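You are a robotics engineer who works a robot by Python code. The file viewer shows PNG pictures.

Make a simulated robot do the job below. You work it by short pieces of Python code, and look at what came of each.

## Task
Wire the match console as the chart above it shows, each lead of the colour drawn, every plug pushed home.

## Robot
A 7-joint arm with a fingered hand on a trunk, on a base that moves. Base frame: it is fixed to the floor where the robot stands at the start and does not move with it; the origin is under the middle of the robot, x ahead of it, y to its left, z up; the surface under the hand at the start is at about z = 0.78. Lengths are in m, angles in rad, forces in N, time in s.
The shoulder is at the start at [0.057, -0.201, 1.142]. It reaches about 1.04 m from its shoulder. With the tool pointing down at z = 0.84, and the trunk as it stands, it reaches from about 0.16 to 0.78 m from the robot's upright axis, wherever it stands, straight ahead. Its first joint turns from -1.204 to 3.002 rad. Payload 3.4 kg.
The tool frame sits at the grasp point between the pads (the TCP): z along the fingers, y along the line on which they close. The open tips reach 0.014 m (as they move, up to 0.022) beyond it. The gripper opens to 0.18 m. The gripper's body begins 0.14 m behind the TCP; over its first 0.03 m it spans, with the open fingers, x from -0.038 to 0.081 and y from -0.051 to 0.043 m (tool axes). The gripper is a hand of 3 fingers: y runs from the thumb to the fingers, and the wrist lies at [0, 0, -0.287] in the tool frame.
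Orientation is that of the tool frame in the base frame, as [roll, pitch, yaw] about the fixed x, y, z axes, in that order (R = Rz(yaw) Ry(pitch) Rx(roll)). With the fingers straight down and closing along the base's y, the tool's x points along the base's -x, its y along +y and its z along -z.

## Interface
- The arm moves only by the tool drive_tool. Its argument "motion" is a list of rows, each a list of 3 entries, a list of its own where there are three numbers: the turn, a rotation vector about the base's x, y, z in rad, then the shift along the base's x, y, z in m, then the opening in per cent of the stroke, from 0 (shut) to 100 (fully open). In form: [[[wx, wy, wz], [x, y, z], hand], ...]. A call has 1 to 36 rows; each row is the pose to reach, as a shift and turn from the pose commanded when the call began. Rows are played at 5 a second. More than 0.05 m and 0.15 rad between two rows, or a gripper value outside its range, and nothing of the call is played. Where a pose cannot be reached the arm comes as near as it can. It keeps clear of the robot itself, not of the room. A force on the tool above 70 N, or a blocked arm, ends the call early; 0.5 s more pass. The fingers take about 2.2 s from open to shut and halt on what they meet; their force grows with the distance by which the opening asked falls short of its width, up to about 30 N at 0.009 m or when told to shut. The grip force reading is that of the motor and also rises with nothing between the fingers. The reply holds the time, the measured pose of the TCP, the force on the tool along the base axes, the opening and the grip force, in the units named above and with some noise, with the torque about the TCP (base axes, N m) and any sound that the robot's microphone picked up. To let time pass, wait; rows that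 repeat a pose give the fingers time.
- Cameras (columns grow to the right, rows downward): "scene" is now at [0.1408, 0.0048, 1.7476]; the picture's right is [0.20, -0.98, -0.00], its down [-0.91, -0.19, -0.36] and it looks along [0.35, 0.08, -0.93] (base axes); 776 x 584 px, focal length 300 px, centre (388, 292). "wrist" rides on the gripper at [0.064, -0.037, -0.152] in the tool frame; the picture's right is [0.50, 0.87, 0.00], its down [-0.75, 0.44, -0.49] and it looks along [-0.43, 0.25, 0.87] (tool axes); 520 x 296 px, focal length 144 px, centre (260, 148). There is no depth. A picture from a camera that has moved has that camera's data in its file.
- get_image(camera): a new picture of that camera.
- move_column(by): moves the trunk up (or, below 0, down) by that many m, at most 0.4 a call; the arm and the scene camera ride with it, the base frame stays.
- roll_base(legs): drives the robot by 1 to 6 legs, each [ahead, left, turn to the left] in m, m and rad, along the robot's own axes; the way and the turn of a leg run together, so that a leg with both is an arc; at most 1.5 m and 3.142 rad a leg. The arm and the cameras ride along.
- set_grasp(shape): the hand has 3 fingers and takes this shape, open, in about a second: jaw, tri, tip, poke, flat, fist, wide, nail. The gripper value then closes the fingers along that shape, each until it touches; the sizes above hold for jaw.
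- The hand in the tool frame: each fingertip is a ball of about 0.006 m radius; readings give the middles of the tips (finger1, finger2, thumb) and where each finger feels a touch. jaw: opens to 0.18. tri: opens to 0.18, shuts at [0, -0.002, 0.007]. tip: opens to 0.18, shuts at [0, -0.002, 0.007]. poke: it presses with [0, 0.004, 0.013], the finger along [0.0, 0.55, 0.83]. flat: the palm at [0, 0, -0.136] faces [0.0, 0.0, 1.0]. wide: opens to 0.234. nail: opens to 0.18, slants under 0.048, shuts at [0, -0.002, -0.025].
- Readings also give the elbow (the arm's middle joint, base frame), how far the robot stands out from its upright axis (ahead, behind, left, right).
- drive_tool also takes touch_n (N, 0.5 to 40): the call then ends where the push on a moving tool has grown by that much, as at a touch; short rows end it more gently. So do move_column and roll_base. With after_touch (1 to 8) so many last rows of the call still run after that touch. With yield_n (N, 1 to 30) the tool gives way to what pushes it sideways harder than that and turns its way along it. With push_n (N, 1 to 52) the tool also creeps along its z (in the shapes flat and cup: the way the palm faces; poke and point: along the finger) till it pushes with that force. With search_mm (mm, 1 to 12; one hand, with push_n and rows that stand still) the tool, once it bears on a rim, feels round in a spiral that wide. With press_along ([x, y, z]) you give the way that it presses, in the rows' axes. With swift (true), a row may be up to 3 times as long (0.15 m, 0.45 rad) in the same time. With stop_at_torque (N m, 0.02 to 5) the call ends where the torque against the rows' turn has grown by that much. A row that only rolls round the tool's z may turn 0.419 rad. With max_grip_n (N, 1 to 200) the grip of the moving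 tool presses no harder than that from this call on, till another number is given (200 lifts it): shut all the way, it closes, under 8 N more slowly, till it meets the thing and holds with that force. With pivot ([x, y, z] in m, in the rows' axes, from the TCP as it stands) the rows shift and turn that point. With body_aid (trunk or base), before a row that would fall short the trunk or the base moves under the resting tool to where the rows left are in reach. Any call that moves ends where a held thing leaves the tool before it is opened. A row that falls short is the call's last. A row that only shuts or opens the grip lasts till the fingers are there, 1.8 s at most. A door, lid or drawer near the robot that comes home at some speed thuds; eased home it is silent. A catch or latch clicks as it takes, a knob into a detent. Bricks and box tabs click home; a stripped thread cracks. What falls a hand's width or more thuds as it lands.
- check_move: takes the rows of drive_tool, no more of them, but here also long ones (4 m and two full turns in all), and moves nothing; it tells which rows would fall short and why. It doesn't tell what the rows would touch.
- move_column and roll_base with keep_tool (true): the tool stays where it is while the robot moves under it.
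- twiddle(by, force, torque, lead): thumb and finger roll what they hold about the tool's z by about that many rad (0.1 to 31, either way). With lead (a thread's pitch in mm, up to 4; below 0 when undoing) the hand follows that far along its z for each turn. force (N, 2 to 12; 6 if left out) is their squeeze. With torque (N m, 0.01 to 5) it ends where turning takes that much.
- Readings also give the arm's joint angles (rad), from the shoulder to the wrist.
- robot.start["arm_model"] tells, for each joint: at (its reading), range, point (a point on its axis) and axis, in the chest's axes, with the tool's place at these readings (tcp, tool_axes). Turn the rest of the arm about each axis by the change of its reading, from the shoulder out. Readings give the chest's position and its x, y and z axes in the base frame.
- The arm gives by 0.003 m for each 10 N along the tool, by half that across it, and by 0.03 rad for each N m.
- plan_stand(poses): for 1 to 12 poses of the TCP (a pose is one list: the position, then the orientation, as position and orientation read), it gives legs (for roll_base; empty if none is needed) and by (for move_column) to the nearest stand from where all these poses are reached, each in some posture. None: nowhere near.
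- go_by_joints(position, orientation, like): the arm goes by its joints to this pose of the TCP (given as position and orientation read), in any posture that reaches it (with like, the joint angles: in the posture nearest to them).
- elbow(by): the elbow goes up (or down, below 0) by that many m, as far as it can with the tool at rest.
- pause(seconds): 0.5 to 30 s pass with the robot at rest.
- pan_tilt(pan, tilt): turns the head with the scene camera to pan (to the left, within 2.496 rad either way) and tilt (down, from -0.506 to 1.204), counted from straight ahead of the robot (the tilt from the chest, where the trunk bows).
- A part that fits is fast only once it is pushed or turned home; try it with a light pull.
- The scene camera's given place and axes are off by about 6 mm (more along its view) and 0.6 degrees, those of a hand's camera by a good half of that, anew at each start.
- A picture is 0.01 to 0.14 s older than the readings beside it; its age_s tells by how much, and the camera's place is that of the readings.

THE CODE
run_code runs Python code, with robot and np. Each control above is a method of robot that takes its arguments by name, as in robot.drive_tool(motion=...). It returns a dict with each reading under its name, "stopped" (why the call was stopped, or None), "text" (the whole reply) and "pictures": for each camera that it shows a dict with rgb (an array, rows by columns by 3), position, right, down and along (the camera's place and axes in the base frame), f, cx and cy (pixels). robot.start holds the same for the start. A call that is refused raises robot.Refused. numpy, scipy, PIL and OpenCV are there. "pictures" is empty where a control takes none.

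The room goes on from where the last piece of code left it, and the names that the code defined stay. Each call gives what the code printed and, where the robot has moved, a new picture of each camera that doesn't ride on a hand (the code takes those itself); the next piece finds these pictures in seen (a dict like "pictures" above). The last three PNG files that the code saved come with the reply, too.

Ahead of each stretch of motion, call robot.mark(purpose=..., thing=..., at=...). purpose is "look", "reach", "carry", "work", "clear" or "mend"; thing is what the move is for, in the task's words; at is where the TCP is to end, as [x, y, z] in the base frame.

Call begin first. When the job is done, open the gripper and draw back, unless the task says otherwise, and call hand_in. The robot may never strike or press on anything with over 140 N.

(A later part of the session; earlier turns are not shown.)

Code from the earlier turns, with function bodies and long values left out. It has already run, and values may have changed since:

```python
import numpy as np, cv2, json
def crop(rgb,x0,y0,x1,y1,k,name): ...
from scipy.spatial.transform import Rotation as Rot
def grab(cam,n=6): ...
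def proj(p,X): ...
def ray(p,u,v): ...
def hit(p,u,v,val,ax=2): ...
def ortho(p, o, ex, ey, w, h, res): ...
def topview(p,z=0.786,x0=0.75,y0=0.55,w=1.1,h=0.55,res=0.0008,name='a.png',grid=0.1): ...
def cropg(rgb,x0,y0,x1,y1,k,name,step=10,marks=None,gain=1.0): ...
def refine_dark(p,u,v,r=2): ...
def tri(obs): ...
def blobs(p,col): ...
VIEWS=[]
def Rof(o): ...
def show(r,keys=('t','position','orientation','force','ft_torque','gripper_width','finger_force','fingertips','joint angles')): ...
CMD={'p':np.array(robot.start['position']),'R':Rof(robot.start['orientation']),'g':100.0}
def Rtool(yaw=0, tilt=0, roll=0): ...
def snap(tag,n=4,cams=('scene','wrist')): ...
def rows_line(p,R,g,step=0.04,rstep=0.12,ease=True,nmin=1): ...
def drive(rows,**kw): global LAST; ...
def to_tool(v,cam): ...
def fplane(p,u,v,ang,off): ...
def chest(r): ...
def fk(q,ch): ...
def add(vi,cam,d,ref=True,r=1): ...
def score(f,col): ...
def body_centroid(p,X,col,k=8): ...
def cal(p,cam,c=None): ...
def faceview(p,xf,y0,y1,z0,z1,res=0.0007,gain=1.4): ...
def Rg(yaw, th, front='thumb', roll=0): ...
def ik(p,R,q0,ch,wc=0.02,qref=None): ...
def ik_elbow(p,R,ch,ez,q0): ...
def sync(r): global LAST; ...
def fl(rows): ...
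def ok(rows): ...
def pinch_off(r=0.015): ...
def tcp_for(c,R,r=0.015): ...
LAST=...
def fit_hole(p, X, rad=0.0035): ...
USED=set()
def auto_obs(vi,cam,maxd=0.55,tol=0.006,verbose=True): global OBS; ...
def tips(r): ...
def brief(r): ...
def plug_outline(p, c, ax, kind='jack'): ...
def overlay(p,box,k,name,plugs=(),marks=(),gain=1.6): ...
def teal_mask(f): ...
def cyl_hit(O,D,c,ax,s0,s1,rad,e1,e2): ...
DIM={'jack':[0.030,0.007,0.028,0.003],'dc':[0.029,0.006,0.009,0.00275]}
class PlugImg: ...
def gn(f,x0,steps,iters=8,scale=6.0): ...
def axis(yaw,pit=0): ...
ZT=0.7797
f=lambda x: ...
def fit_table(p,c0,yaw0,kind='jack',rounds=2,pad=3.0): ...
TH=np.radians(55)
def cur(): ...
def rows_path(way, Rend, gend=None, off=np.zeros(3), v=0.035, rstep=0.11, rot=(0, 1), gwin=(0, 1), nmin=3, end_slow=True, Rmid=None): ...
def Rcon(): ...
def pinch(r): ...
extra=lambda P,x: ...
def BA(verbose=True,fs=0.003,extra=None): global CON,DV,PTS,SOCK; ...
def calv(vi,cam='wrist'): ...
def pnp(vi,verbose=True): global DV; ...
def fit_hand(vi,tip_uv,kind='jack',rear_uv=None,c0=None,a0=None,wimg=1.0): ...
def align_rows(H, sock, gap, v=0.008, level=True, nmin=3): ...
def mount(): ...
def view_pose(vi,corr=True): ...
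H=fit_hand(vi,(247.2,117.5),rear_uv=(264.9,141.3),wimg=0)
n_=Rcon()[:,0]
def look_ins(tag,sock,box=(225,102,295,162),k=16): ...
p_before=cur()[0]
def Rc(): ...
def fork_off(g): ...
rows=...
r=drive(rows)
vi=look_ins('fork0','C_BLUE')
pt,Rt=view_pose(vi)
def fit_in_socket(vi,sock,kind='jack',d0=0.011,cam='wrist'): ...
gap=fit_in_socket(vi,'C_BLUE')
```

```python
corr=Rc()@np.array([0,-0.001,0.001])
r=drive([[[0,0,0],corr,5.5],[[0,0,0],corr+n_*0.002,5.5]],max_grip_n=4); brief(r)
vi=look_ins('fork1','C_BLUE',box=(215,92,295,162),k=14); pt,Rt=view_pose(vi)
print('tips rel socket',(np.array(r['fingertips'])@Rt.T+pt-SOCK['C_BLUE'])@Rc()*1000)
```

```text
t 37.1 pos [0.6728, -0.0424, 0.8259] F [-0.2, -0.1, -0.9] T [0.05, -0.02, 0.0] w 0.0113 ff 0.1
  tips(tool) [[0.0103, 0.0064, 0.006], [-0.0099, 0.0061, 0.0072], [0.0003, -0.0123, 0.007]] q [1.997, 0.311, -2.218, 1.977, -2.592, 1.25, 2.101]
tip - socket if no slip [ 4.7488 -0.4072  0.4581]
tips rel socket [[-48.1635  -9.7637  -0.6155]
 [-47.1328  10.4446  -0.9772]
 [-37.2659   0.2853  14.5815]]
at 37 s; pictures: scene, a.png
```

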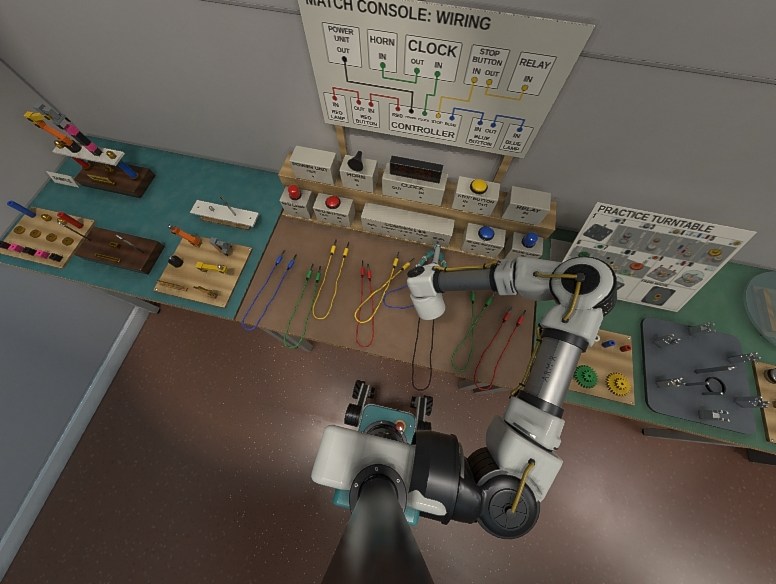

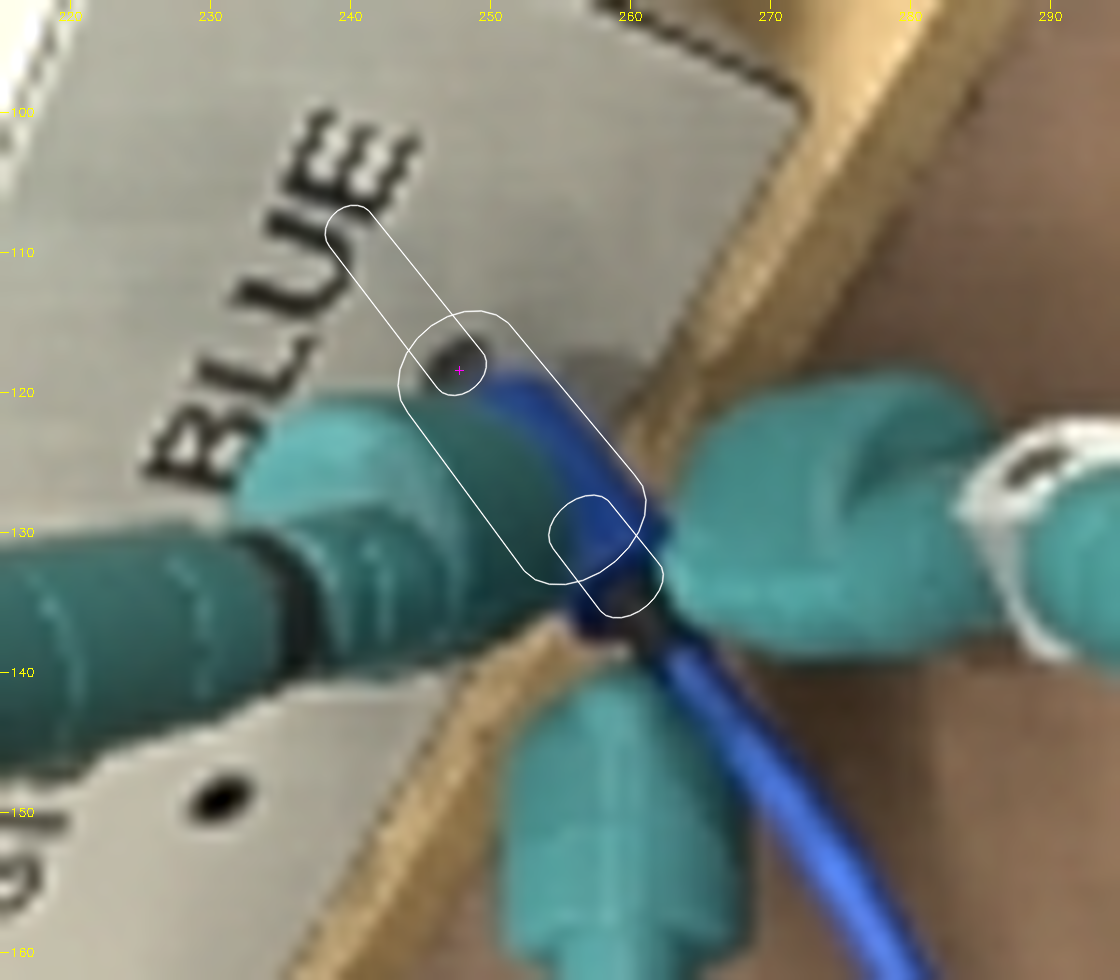

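```python
def tips_rel(sock,r=None):
    r=LAST if r is None else r
    return (tips(r)-SOCK[sock])@Rc()*1000
for i,(d,dz,g) in enumerate([(0.008,0.001,3.7),(0.005,0,3.7),(0.005,0,3.7)]):
    r=drive([[[0,0,0],n_*d/2+[0,0,dz],g],[[0,0,0],n_*d+[0,0,dz],g]]); brief(r); print(np.round(tips_rel('C_BLUE'),1).tolist())
    if r['stopped'] or abs(r['force'][0])>28: break
vi=look_ins('fork2','C_BLUE',box=(215,92,295,162),k=14)
```

```text
t 38.0 pos [0.676, -0.0417, 0.8267] F [-8.7, 0.2, -0.2] T [-0.02, 0.08, 0.01] w 0.0089 ff 3.8
  tips(tool) [[0.0091, 0.0059, 0.0072], [-0.0079, 0.0062, 0.0071], [0.0004, -0.0071, 0.0063]] q [1.998, 0.316, -2.217, 1.963, -2.583, 1.232, 2.086]
  > touch: [[0.0053, 0.0039, 0.0094], [-0.0053, 0.0057, 0.01], [-0.0001, -0.0029, 0.0091]]
[[-44.0, -8.2, 1.0], [-44.4, 8.8, 0.9], [-37.7, 0.6, 12.4]]
t 39.1 pos [0.6817, -0.0431, 0.8268] F [-10.0, 0.1, 1.4] T [0.0, 0.07, 0.03] w 0.01 ff 4.3
  tips(tool) [[0.0092, 0.006, 0.0059], [-0.0079, 0.0062, 0.0071], [0.0004, -0.0071, 0.0063]] q [1.993, 0.311, -2.225, 1.943, -2.583, 1.211, 2.084]
  > touch: [[0.007, 0.0041, 0.0086], [-0.0057, 0.0045, 0.0094], [-0.0007, -0.0027, 0.009]]
[[-39.4, -9.6, 1.7], [-38.7, 7.6, 1.0], [-32.0, -0.7, 12.5]]
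t 40.0 pos [0.6877, -0.0426, 0.8263] F [-8.5, 0.8, 0.5] T [0.0, 0.09, 0.0] w 0.01 ff 3.5
  tips(tool) [[0.008, 0.0064, 0.0061], [-0.0079, 0.0062, 0.0071], [0.0004, -0.0071, 0.0063]] q [1.991, 0.311, -2.224, 1.927, -2.581, 1.201, 2.075]
  > touch: [[0.0058, 0.0042, 0.0086], [-0.0063, 0.0032, 0.0101], [0.0007, -0.0039, 0.0084]]
  > heard: snap
[[-33.5, -7.7, 0.8], [-32.7, 8.2, 0.5], [-26.0, -0.1, 12.0]]
tip - socket if no slip [19.2008 -0.2888  1.6881]
at 40 s; pictures: scene, a.png
```

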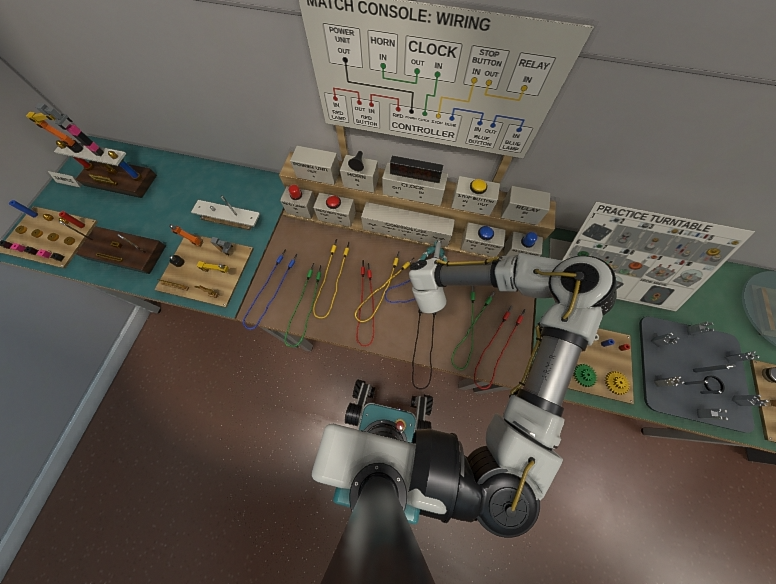

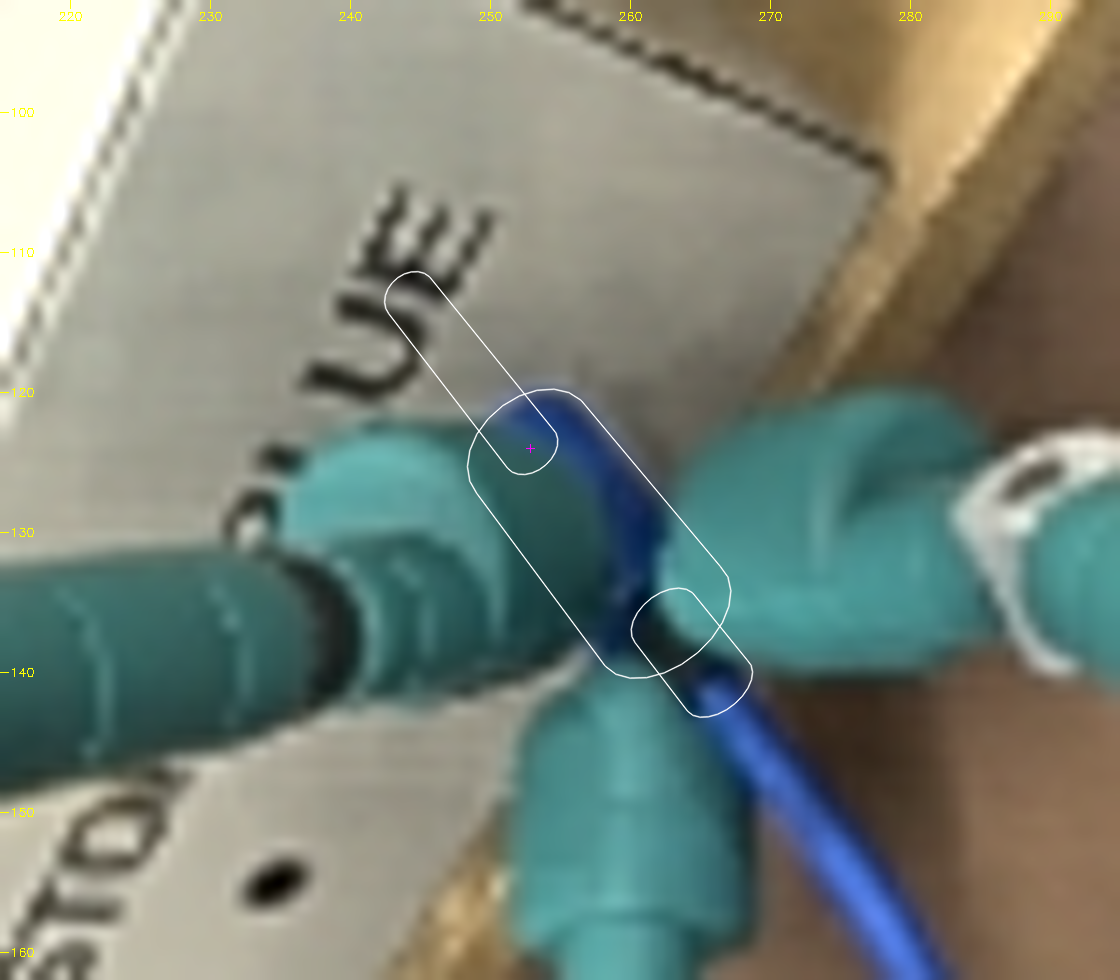

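```python
r=drive([[[0,0,0],n_*0.004,3.7]]); brief(r); print(np.round(tips_rel('C_BLUE'),1).tolist())
v=snap('home1',4); vi=len(VIEWS)-1; pnp(vi,False); p=calv(vi)
overlay(p,(160,0,460,200),4.5,'a.png',[(SOCK['C_BLUE']-n_*0.014,n_),(np.array([0.6029,-0.097,0.7867]),axis(np.radians(-35.6)))])
```

```text
t 40.7 pos [0.6902, -0.042, 0.8264] F [-14.1, -0.7, 1.0] T [-0.05, 0.05, -0.02] w 0.0108 ff 4.3
  tips(tool) [[0.0093, 0.0073, 0.006], [-0.0076, 0.0059, 0.0069], [0.0004, -0.0071, 0.0063]] q [1.99, 0.311, -2.222, 1.918, -2.578, 1.194, 2.068]
  > touch: [[0.0072, 0.0051, 0.0092], [-0.0059, 0.0048, 0.0092], [0.0001, -0.0034, 0.0089]]
[[-31.6, -8.4, 0.2], [-30.2, 8.5, 0.9], [-23.5, 0.6, 12.1]]
at 41 s; pictures: scene, a.png
```

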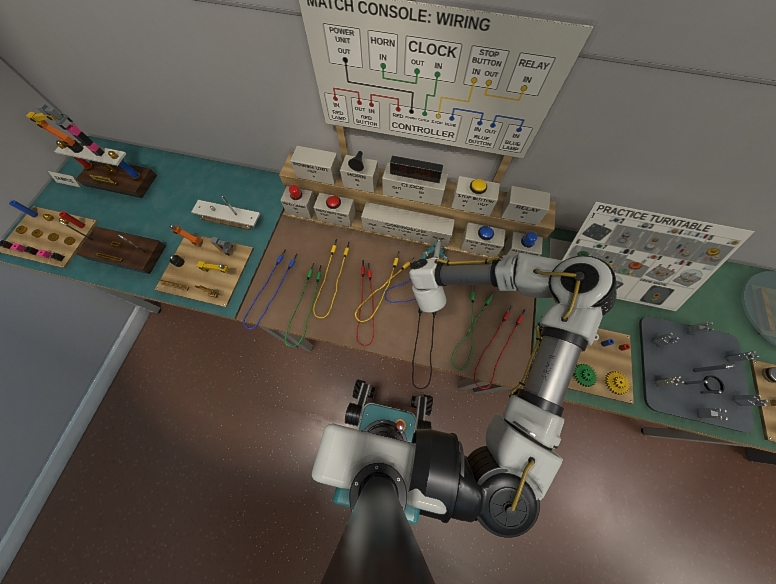

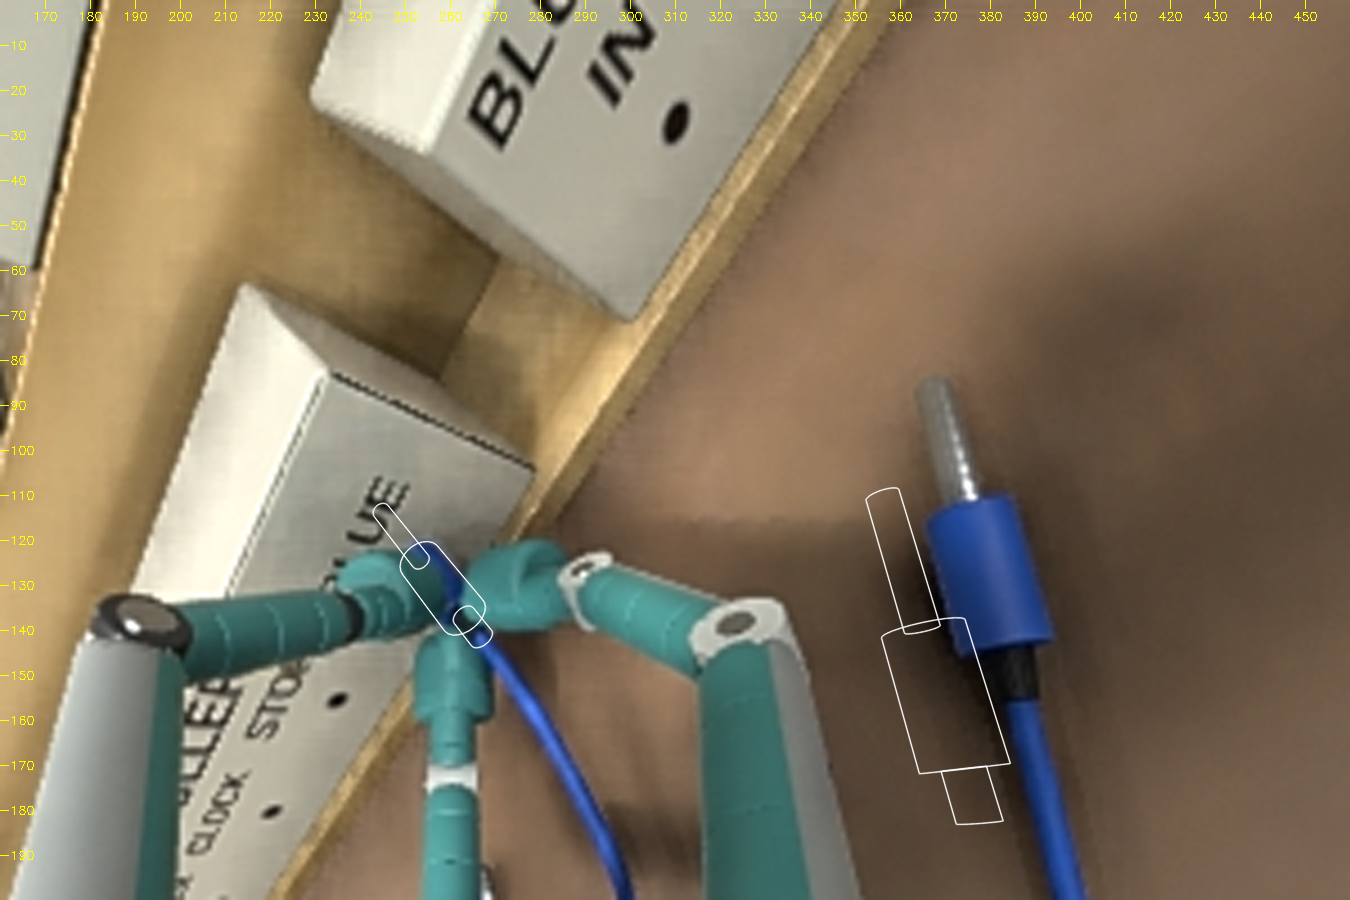

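```python
def plug_from_px(p,uv_c,uv_tip,kind='jack',rounds=3):
    z=ZT+DIM[kind][1]; c=hit(p,*uv_c,z); t=hit(p,*uv_tip,z); y=np.arctan2(*(t-c)[1::-1])
    return fit_table(p,c,y,kind,rounds=rounds)
cP,yP,e=plug_from_px(p,(380,127),(368,85)); print(cP,np.degrees(yP),e)
G_PRE=15.5
def grasp_pose(cP,yP,kind='jack',back=0.007,th=None):
    R=Rg(yP,TH if th is None else th); c=cP-back*axis(yP); c[2]=ZT+0.0070
    return c,R
PO=pinch_off()
def release_rows():
    # open and draw back along the socket's axis, then up
    return [[[0,0,0],-n_*0.006,10.0],[[0,0,0],-n_*0.012+[0,0,0.006],G_PRE]]
def leave_and_go(way,R,g=G_PRE,v=0.04,rot=(0.2,1),**kw):
    p0,R0=cur(); c0=p0+R0@PO
    rows=rows_path([c0-n_*0.010+[0,0,0.001],c0-n_*0.02+[0,0,0.03]]+list(way),R,g,off=PO,v=v,rot=rot,gwin=(0,0.12),**kw)
    return rows
c,Rt=grasp_pose(cP,yP); hov=c+[0,0,0.022]
rows=leave_and_go([hov+[0,0,0.025],hov],Rt,v=0.025)
for row in rows: row[2]=G_PRE
rows=[[[0,0,0],-n_*0.005,G_PRE-3]]+rows[1:]
print(len(rows),np.round([r[1] for r in rows],3))
if ok(rows):
    robot.mark(purpose='reach',thing='blue lead, second plug',at=list(map(float,c-Rt@PO)))
    r=drive(rows,max_grip_n=6); brief(r)
    v=snap('hov',4); vi=len(VIEWS)-1; pnp(vi); p=calv(vi)
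    cP,yP,e=fit_table(p,cP,yP); print(cP,np.degrees(yP),e)
    overlay(p,(190,80,330,190),10,'a.png',[(cP,axis(yP)),(SOCK['C_BLUE']-n_*0.014,n_)])
```

```text
[ 0.6127 -0.1185  0.7867] -36.34990122529767 8.210277621305721
10 [[-0.005  0.     0.   ]
 [-0.015  0.     0.016]
 [-0.027 -0.003  0.03 ]
 [-0.044 -0.019  0.029]
 [-0.058 -0.036  0.027]
 [-0.07  -0.052  0.025]
 [-0.08  -0.065  0.022]
 [-0.084 -0.072  0.017]
 [-0.084 -0.072 -0.001]
 [-0.084 -0.072 -0.008]]
t 43.2 pos [0.6114, -0.1141, 0.82] F [1.2, 0.4, -0.2] T [0.02, 0.01, 0.02] w 0.0281 ff 0.0
  tips(tool) [[0.0174, 0.0099, 0.0069], [-0.0174, 0.0103, 0.0081], [-0.0001, -0.02, 0.0071]] q [1.916, 0.209, -2.124, 1.862, -2.227, 1.7, 2.377]
18 wrist {'C_CLK': [0.7, 0.9], 'C_STOP': [0.8, 1.0], 'BB_IN': [1.1, 1.4], 'BB_OUT': [1.2, 1.7], 'BL': [2.1, 2.0], 'CLK_OUT': [1.1, 0.5], 'CLK_IN': [1.1, 0.7], 'ST_IN': [1.4, 1.0], 'ST_OUT': [1.4, 1.2], 'RELAY': [2.5, 1.4]}
pnp [ 1.3542 -0.5075  0.1436  0.3101 -0.064   2.9469]
[ 0.6108 -0.1185  0.7867] -36.854148753290886 4.985600468695822
at 43 s; pictures: scene, a.png
```

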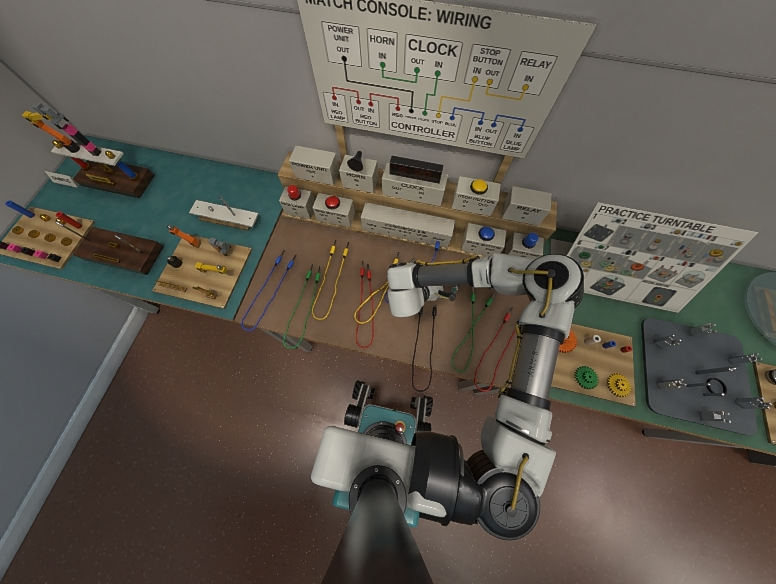

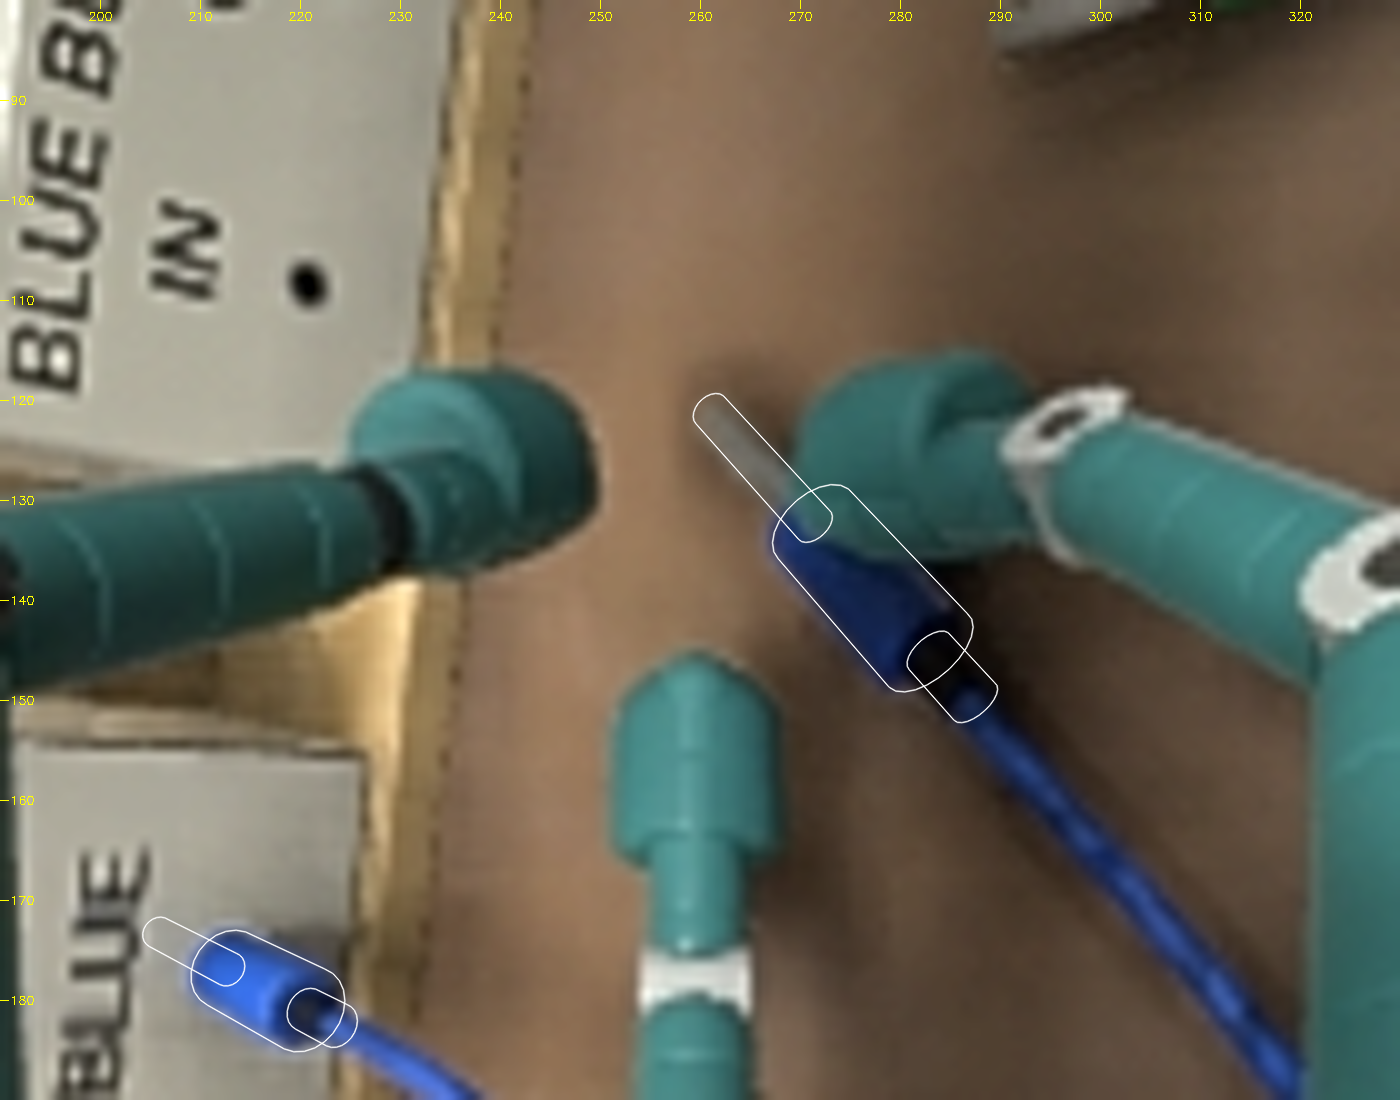

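```python
def grasp(vi,cP,yP,kind='jack',back=0.007,g_end=5.0,grip=7,dz=0.0,th=None,R=None):
    c,Rt=grasp_pose(cP,yP,kind,back,th); c[2]+=dz; pt,Rv=view_pose(vi); Rt=Rt if R is None else R
    w=Rot.from_matrix(Rt@Rv.T).as_rotvec(); d=(c-Rt@PO)-pt; g0=CMD['g']; up=np.array([0,0,1.])
    hxy=d*[1,1,0]; h=-d[2]; n=max(3,int(np.ceil((h-0.003)/0.008)),int(np.ceil(np.linalg.norm(w)/0.08)))
    rows=[]
    for i in range(1,n+1):
        s=min(1,i/max(1,n-1)) if n>3 else min(1,i/1.5); zz=(h-0.003)*(1-(1-i/n)**1.5)
        rows.append([w*s,hxy*s-up*zz,g0])
    rows+=[[w,d+up*0.001,12.5],[w,d,10.0],[w,d,g_end],[w,d,g_end]]
    if not ok(rows): return None
    r=drive(rows,max_grip_n=grip); brief(r); print(' tips z',np.round((tips(r)[:,2]-ZT)*1000,1)); return r
r=grasp(vi,cP,yP)
v=snap('grip',4,cams=('wrist',)); vi=len(VIEWS)-1; pnp(vi,False); p=calv(vi)
overlay(p,(225,100,295,160),16,'a.png',[(cP,axis(yP))])
```

```text
t 45.5 pos [0.6043, -0.1151, 0.7966] F [-0.2, 0.9, 0.9] T [0.04, -0.04, -0.01] w 0.0172 ff 7.3
  tips(tool) [[0.0114, 0.0038, 0.0062], [-0.0107, 0.0031, 0.0065], [0.0001, -0.008, 0.004]] q [1.873, 0.197, -2.142, 1.859, -2.258, 1.703, 2.41]
  > mean force: [0.07, 0.14, -0.17]
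  > touch: [[0.0066, 0.0026, 0.0065], [-0.0068, 0.0038, 0.0062], [-0.0006, -0.0039, 0.007]]
 tips z [10.2 10.7 21.2]
at 46 s; pictures: scene, a.png
```

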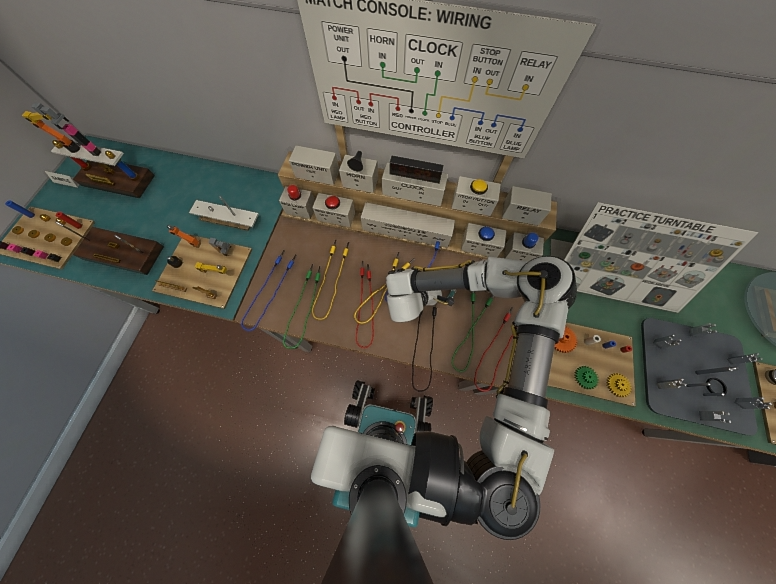

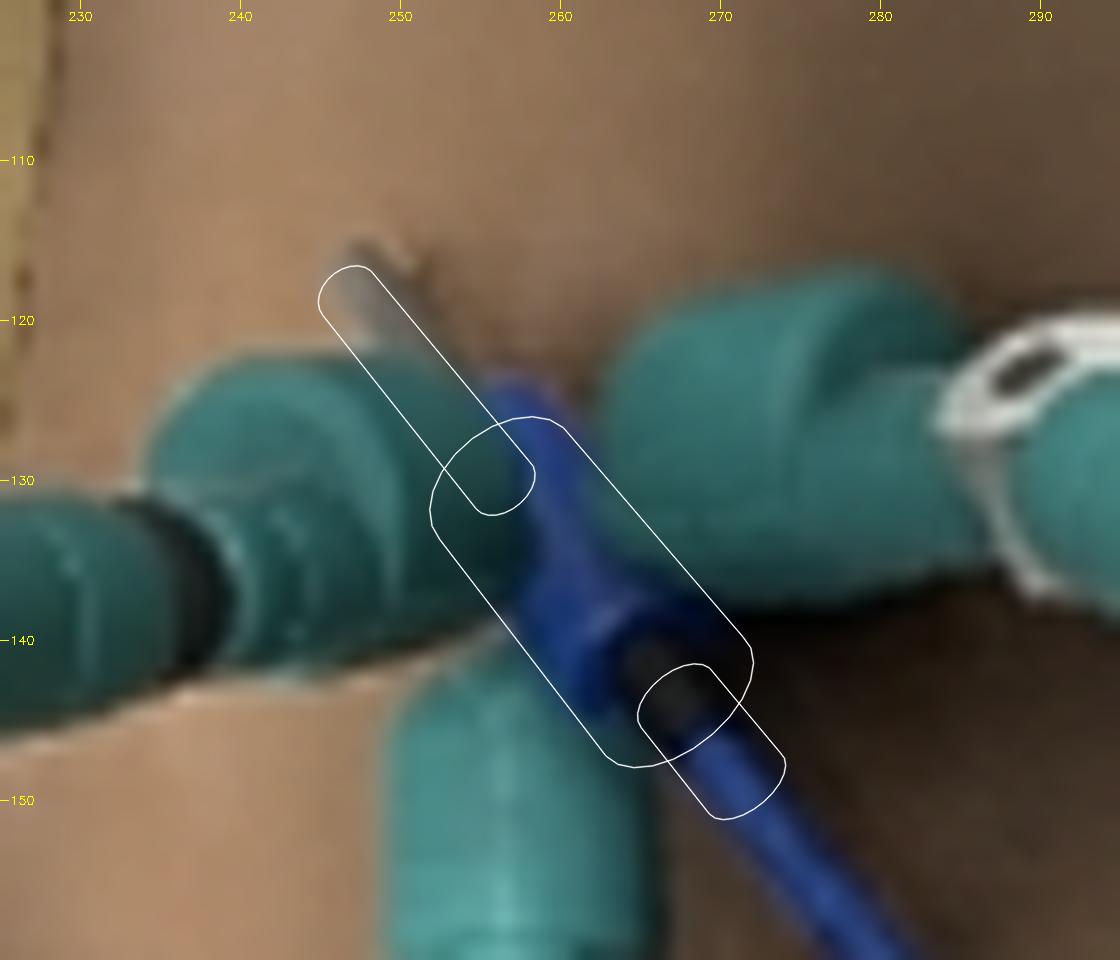

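```python
def carry(sock,via=(),kind='jack',gap=0.012,lift=0.018,v=0.035,rot=(0.1,0.85),thing='',run=True,pitch=0.03,**kw):
    off=pinch(LAST); p0,R0=cur(); c0=p0+R0@off; L,Rb,Lp,Rp=DIM[kind]
    Rt=Rg(CON[0],TH+pitch); goal=SOCK[sock]-n_*(0.021+Lp+gap)+[0,0,0.001]
    way=([c0+[0,0,lift]] if lift else [])+list(via)+[goal-n_*0.012+[0,0,0.004],goal]
    rows=rows_path(way,Rt,off=off,v=v,rot=rot)
    print('rows',len(rows))
    if not run: return rows
    if ok(rows):
        robot.mark(purpose='carry',thing=thing,at=list(map(float,goal-Rt@off)))
        r=drive(rows,**kw); brief(r); return r
def boot_centroid(p,c0=(266,143),rad=5.5):
    f=cv2.resize(p['f32'][130:160,252:282],None,fx=8,fy=8,interpolation=cv2.INTER_CUBIC); mx=f.max(2); mn=f.min(2)
    yy,xx=np.mgrid[0:240,0:240]; u=252+(xx+0.5)/8; v=130+(yy+0.5)/8
    w=((mx-mn)<0.3*mx+4)&(mx<75)&(np.hypot(u-c0[0],v-c0[1])<rad)
    return (u[w].mean(),v[w].mean()) if w.any() else None
def stand_look(sock,tag='stand',both=False):
    v=snap(tag,6,cams=('wrist','scene') if both else ('wrist',)); vi=len(VIEWS)-1; pnp(vi); p=calv(vi)
    cropg(p['rgb'],230,102,280,152,22,'a.png',gain=1.6,step=5,marks=[proj(p,SOCK[sock])]); return vi
r=carry('BB_IN',thing='blue lead to BLUE BUTTON IN',v=0.025)
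vi=stand_look('BB_IN')
```

```text
rows 9
t 47.9 pos [0.6524, -0.1626, 0.8246] F [-0.3, 0.0, -0.3] T [0.03, -0.01, 0.01] w 0.0157 ff 6.0
  tips(tool) [[0.0114, 0.0038, 0.0062], [-0.0107, 0.0031, 0.0065], [-0.0005, -0.0081, 0.0052]] q [2.039, 0.656, -2.29, 2.161, -2.735, 1.183, 2.004]
  > touch: [[0.0066, 0.0036, 0.0058], [-0.007, 0.0036, 0.0062], [0.0, -0.0031, 0.0068]]
20 wrist {'C_STOP': [-1.7, 1.2], 'BB_IN': [0.1, 1.2], 'BB_OUT': [0.5, 1.1], 'CLK_OUT': [-1.3, 0.3], 'CLK_IN': [-0.9, 0.4], 'ST_IN': [0.1, 0.5], 'ST_OUT': [0.4, 0.5]}
pnp [ 0.8096 -0.1621 -0.8732 -2.5188  1.065   0.4449]
at 48 s; pictures: scene, a.png
```

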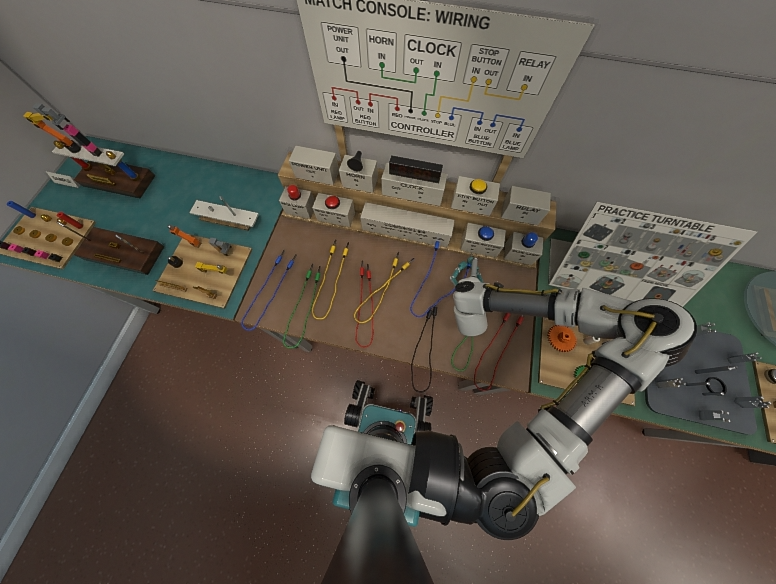

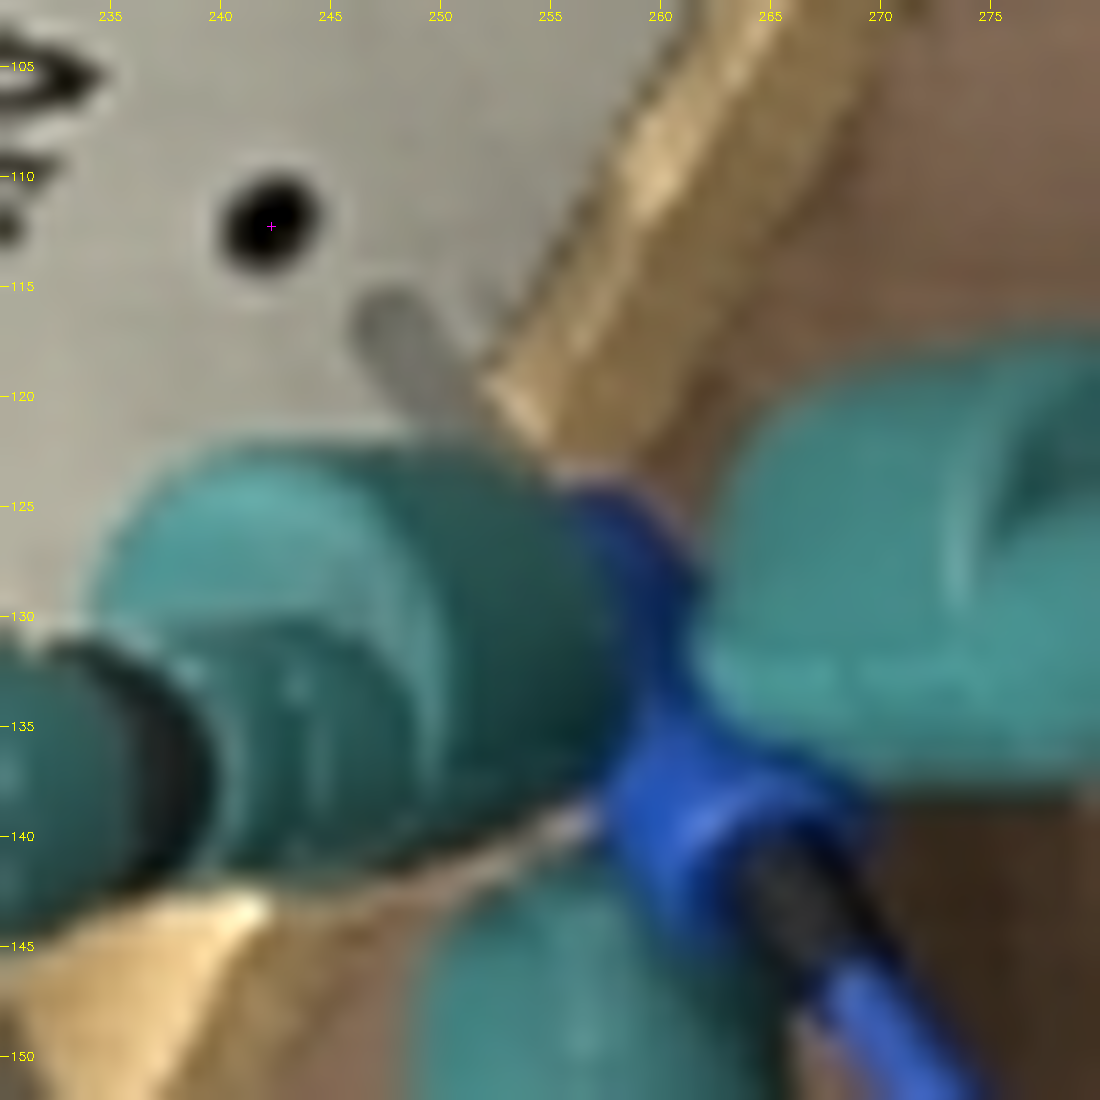

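```python
def held(r=None):
    r=LAST if r is None else r
    line=[l for l in r['text'].split('\n') if l.startswith('touch:')]
    if not line: return False
    t=r.get('touch'); return t is not None and t[0] is not None and t[1] is not None
def insert1(H,sock,depth=0.014,thing='',touch=6,bias=(0,0),level=True):
    cr=np.cross(H['a'],n_); w=cr/max(np.linalg.norm(cr),1e-9)*np.arcsin(np.linalg.norm(cr))*(1 if level else 0); dR=Rot.from_rotvec(w).as_matrix()
    e=Rc().T@(H['tip']-SOCK[sock]); print('tip - socket',np.round(e*1000,1)); arm=H['Rt']@H['tip_t']; g=CMD['g']
    def row(x,s):  # tip at depth x, share s of the correction done
        return [w*s,Rc()@np.array([x-e[0],(bias[0]-e[1])*s,(bias[1]-e[2])*s])+arm-Rot.from_rotvec(w*s).as_matrix()@arm,g]
    x0=min(e[0],-0.005); n=max(2,int(np.ceil(max(np.hypot(e[1],e[2])/0.003,(-0.005-x0)/0.004,np.linalg.norm(w)/0.04))))
    rows=[row(e[0]+(-0.005-e[0])*i/n,i/n) for i in range(1,n+1)]
    rows+=[row(x,1) for x in np.arange(-0.003,depth+1e-4,0.0028)]; rows[-1]=row(depth,1)
    if not ok(rows): return None
    robot.mark(purpose='work',thing=thing,at=list(map(float,cur()[0]+rows[-1][1])))
    r=drive(rows,touch_n=touch); brief(r); USED.add(sock)
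    for k in range(3):
        v=snap('in',3,cams=('wrist',)); vi=len(VIEWS)-1; pnp(vi,False); pt,Rt=view_pose(vi); e2=Rc().T@(pt+Rt@H['tip_t']-SOCK[sock]); print('tip now',np.round(e2*1000,1))
        if r['stopped'] and 'left the tool' in r['text'] and held(r) and e2[0]<depth-0.004:
            m=int(np.ceil((depth-e2[0])/0.003)); r=drive([[[0,0,0],n_*(depth-e2[0])*i/m,g] for i in range(1,m+1)],touch_n=touch); brief(r)
        else: break
    return vi,e2
G_FORK=3.7
def push_home(vi,H,sock,thing='',extra=0.0,gf=None):
    gf=G_FORK if gf is None else gf
    pt,Rt=view_pose(vi); L,Rb,Lp,Rp=DIM[H['kind']]
    depth=(Rc().T@(pt+Rt@H['tip_t']-SOCK[sock]))[0]; fk0=Rc().T@(pt+Rt@np.array([0,0.006,0.0068])-SOCK[sock])
    xb=-(Lp-depth+L+0.009); xe=-L+0.002+extra
    def row(x,s,g): return [[0,0,0],Rc()@np.array([x-fk0[0],-fk0[1]*s,(0.0008-fk0[2])*s]),g]
    rows=[row(fk0[0],0,12.5),row(fk0[0]+(xb-fk0[0])*0.5,0.7,12.5),row(xb,1,12.5),row(xb,1,8),row(xb,1,gf),row(xb+0.002,1,gf)]
    m=int(np.ceil((xe-xb-0.002)/0.005)); rows+=[row(xb+0.002+(xe-xb-0.002)*i/m,1,gf) for i in range(1,m+1)]
    robot.mark(purpose='work',thing=thing,at=list(map(float,cur()[0]+rows[-1][1])))
    r=drive(rows,max_grip_n=4); brief(r); print(np.round(tips_rel(sock),1).tolist())
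    v=snap('home',4); vi=len(VIEWS)-1; pnp(vi,False); p=calv(vi); pt,Rt=view_pose(vi); print('fork by picture',np.round(Rc().T@(pt+Rt@pinch(r)-SOCK[sock])*1000,1))
    overlay(p,(215,92,295,162),12,'a.png',[(SOCK[sock]-n_*L/2,n_,H['kind'])]); return vi
print(LAST.get('touch'),held())
H=fit_hand(vi,(247.9,116.9),rear_uv=(265.1,141.5),wimg=0)
vi,e2=insert1(H,'BB_IN',thing='blue plug into BLUE BUTTON IN')
if e2[0]>0.009 and held(): vi=push_home(vi,H,'BB_IN',thing='blue plug into BLUE BUTTON IN')
else: look_ins('chk','BB_IN')
```

```text
[[0.0066, 0.0036, 0.0058], [-0.007, 0.0036, 0.0062], [0.0, -0.0031, 0.0068]] True
plug c [ 0.6632 -0.1641  0.817 ] yaw-con -2.8 pitch -1.5 pinch from front 0.0206 prior res [ 0.4  0.4 -0.4 -0.3 -0.1  0.1 -0.3  0.2]
tip - socket [-13.3  -1.9  -1. ]
t 50.7 pos [0.677, -0.1641, 0.825] F [-2.0, -0.5, 0.5] T [0.02, -0.02, -0.02] w 0.0167 ff 7.1
  tips(tool) [[0.0108, 0.0056, 0.0063], [-0.0117, 0.0037, 0.0057], [0.0003, -0.0081, 0.0033]] q [1.936, 0.75, -2.183, 2.107, -2.803, 1.11, 1.862]
  > touch: [[0.0074, 0.0044, 0.0063], [-0.0069, 0.0037, 0.0064], [-0.0002, -0.0028, 0.007]]
  > stopped in row 10: the force on the tool changed by as much as was asked; the commanded pose now lies on the row's line, as far along as the tool got
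tip now [ 9.6  0.4 -0.1]
t 54.3 pos [0.6616, -0.1638, 0.8255] F [-1.4, -0.4, 1.1] T [0.02, 0.03, 0.02] w 0.006 ff 0.0
  tips(tool) [[0.0091, 0.0049, 0.006], [-0.0086, 0.0064, 0.008], [0.0006, -0.0099, 0.0068]] q [1.929, 0.773, -2.171, 2.15, -2.81, 1.141, 1.855]
  > touch: [[0.0076, 0.0032, 0.0113], [-0.0037, 0.0062, 0.0096], -]
  > stopped in row 8: the held thing left the tool; the commanded pose is now the measured one
[[-55.8, -8.5, 1.4], [-55.7, 9.3, -0.9], [-47.8, 0.5, 13.6]]
fork by picture [-54.7  -0.4   0.3]
at 54 s; pictures: scene, a.png
```

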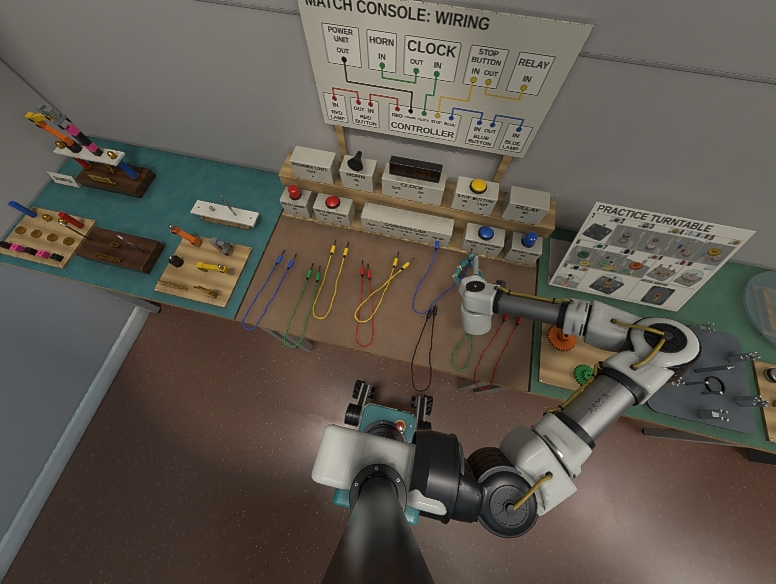

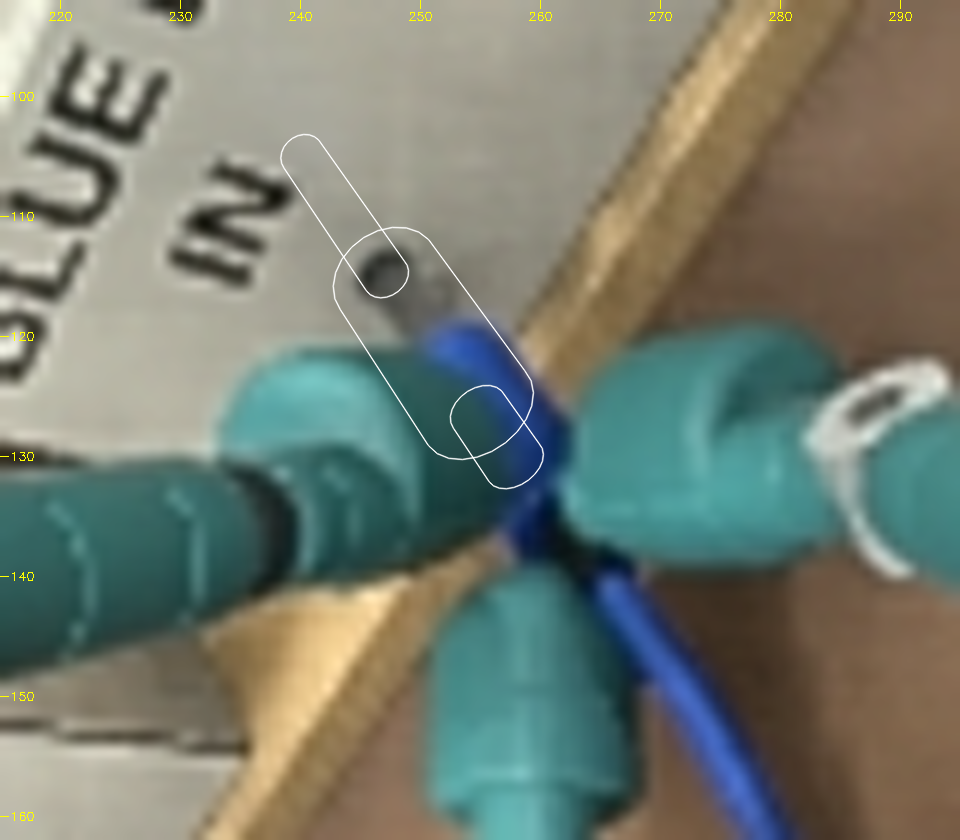

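```python
def fork_push(sock,kind='jack',x_now=None,extra=0.0,gf=None):
    gf=CMD['g'] if gf is None else gf; L=DIM[kind][0]; xe=-L+0.002+extra; heard=[]
    for k in range(4):
        x=x_now if(k==0 and x_now is not None) else tips_rel(sock)[:2,0].mean()/1000+bias_x
        if k==0: bias_x=x-tips_rel(sock)[:2,0].mean()/1000
        m=max(1,int(np.ceil((xe-x)/0.005)))
        r=drive([[[0,0,0],n_*(xe-x)*i/m,gf] for i in range(1,m+1)],max_grip_n=4); brief(r)
        if not(r['stopped'] and 'left the tool' in r['text']): break
    print(np.round(tips_rel(sock),1).tolist())
def home_look(sock,kind='jack'):
    v=snap('home',4); vi=len(VIEWS)-1; pnp(vi,False); p=calv(vi); pt,Rt=view_pose(vi); print('fork by picture',np.round(Rc().T@(pt+Rt@pinch(LAST)-SOCK[sock])*1000,1))
    overlay(p,(215,92,295,162),10,'a.png',[(SOCK[sock]-n_*DIM[kind][0]/2,n_,kind)]); return vi
fork_push('BB_IN',x_now=-0.0547); vi=home_look('BB_IN')
def top(vi,name='b.png',**kw):
    p=calv(vi,'scene'); p['rgb']=np.clip(p['f32']*1.3,0,255).astype(np.uint8)
    a=dict(z=0.7867,x0=0.76,y0=0.58,w=1.02,h=0.56,res=0.0007); a.update(kw); topview(p,name=name,**a)
top(vi)
```

```text
t 56.1 pos [0.6896, -0.1649, 0.8265] F [-4.0, 0.3, 0.3] T [0.01, 0.02, 0.01] w 0.0065 ff 0.1
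  tips(tool) [[0.0111, 0.0046, 0.0078], [-0.0117, 0.0044, 0.0075], [0.0006, -0.0099, 0.0068]] q [1.93, 0.749, -2.168, 2.066, -2.784, 1.079, 1.834]
  > touch: [[0.0073, 0.0038, 0.0076], [-0.0064, 0.0052, 0.0079], -]
[[-26.0, -10.9, 1.7], [-27.3, 11.9, 2.0], [-19.7, -0.1, 14.5]]
fork by picture [-27.9   0.5   1.2]
at 56 s; pictures: scene, a.png, b.png
```

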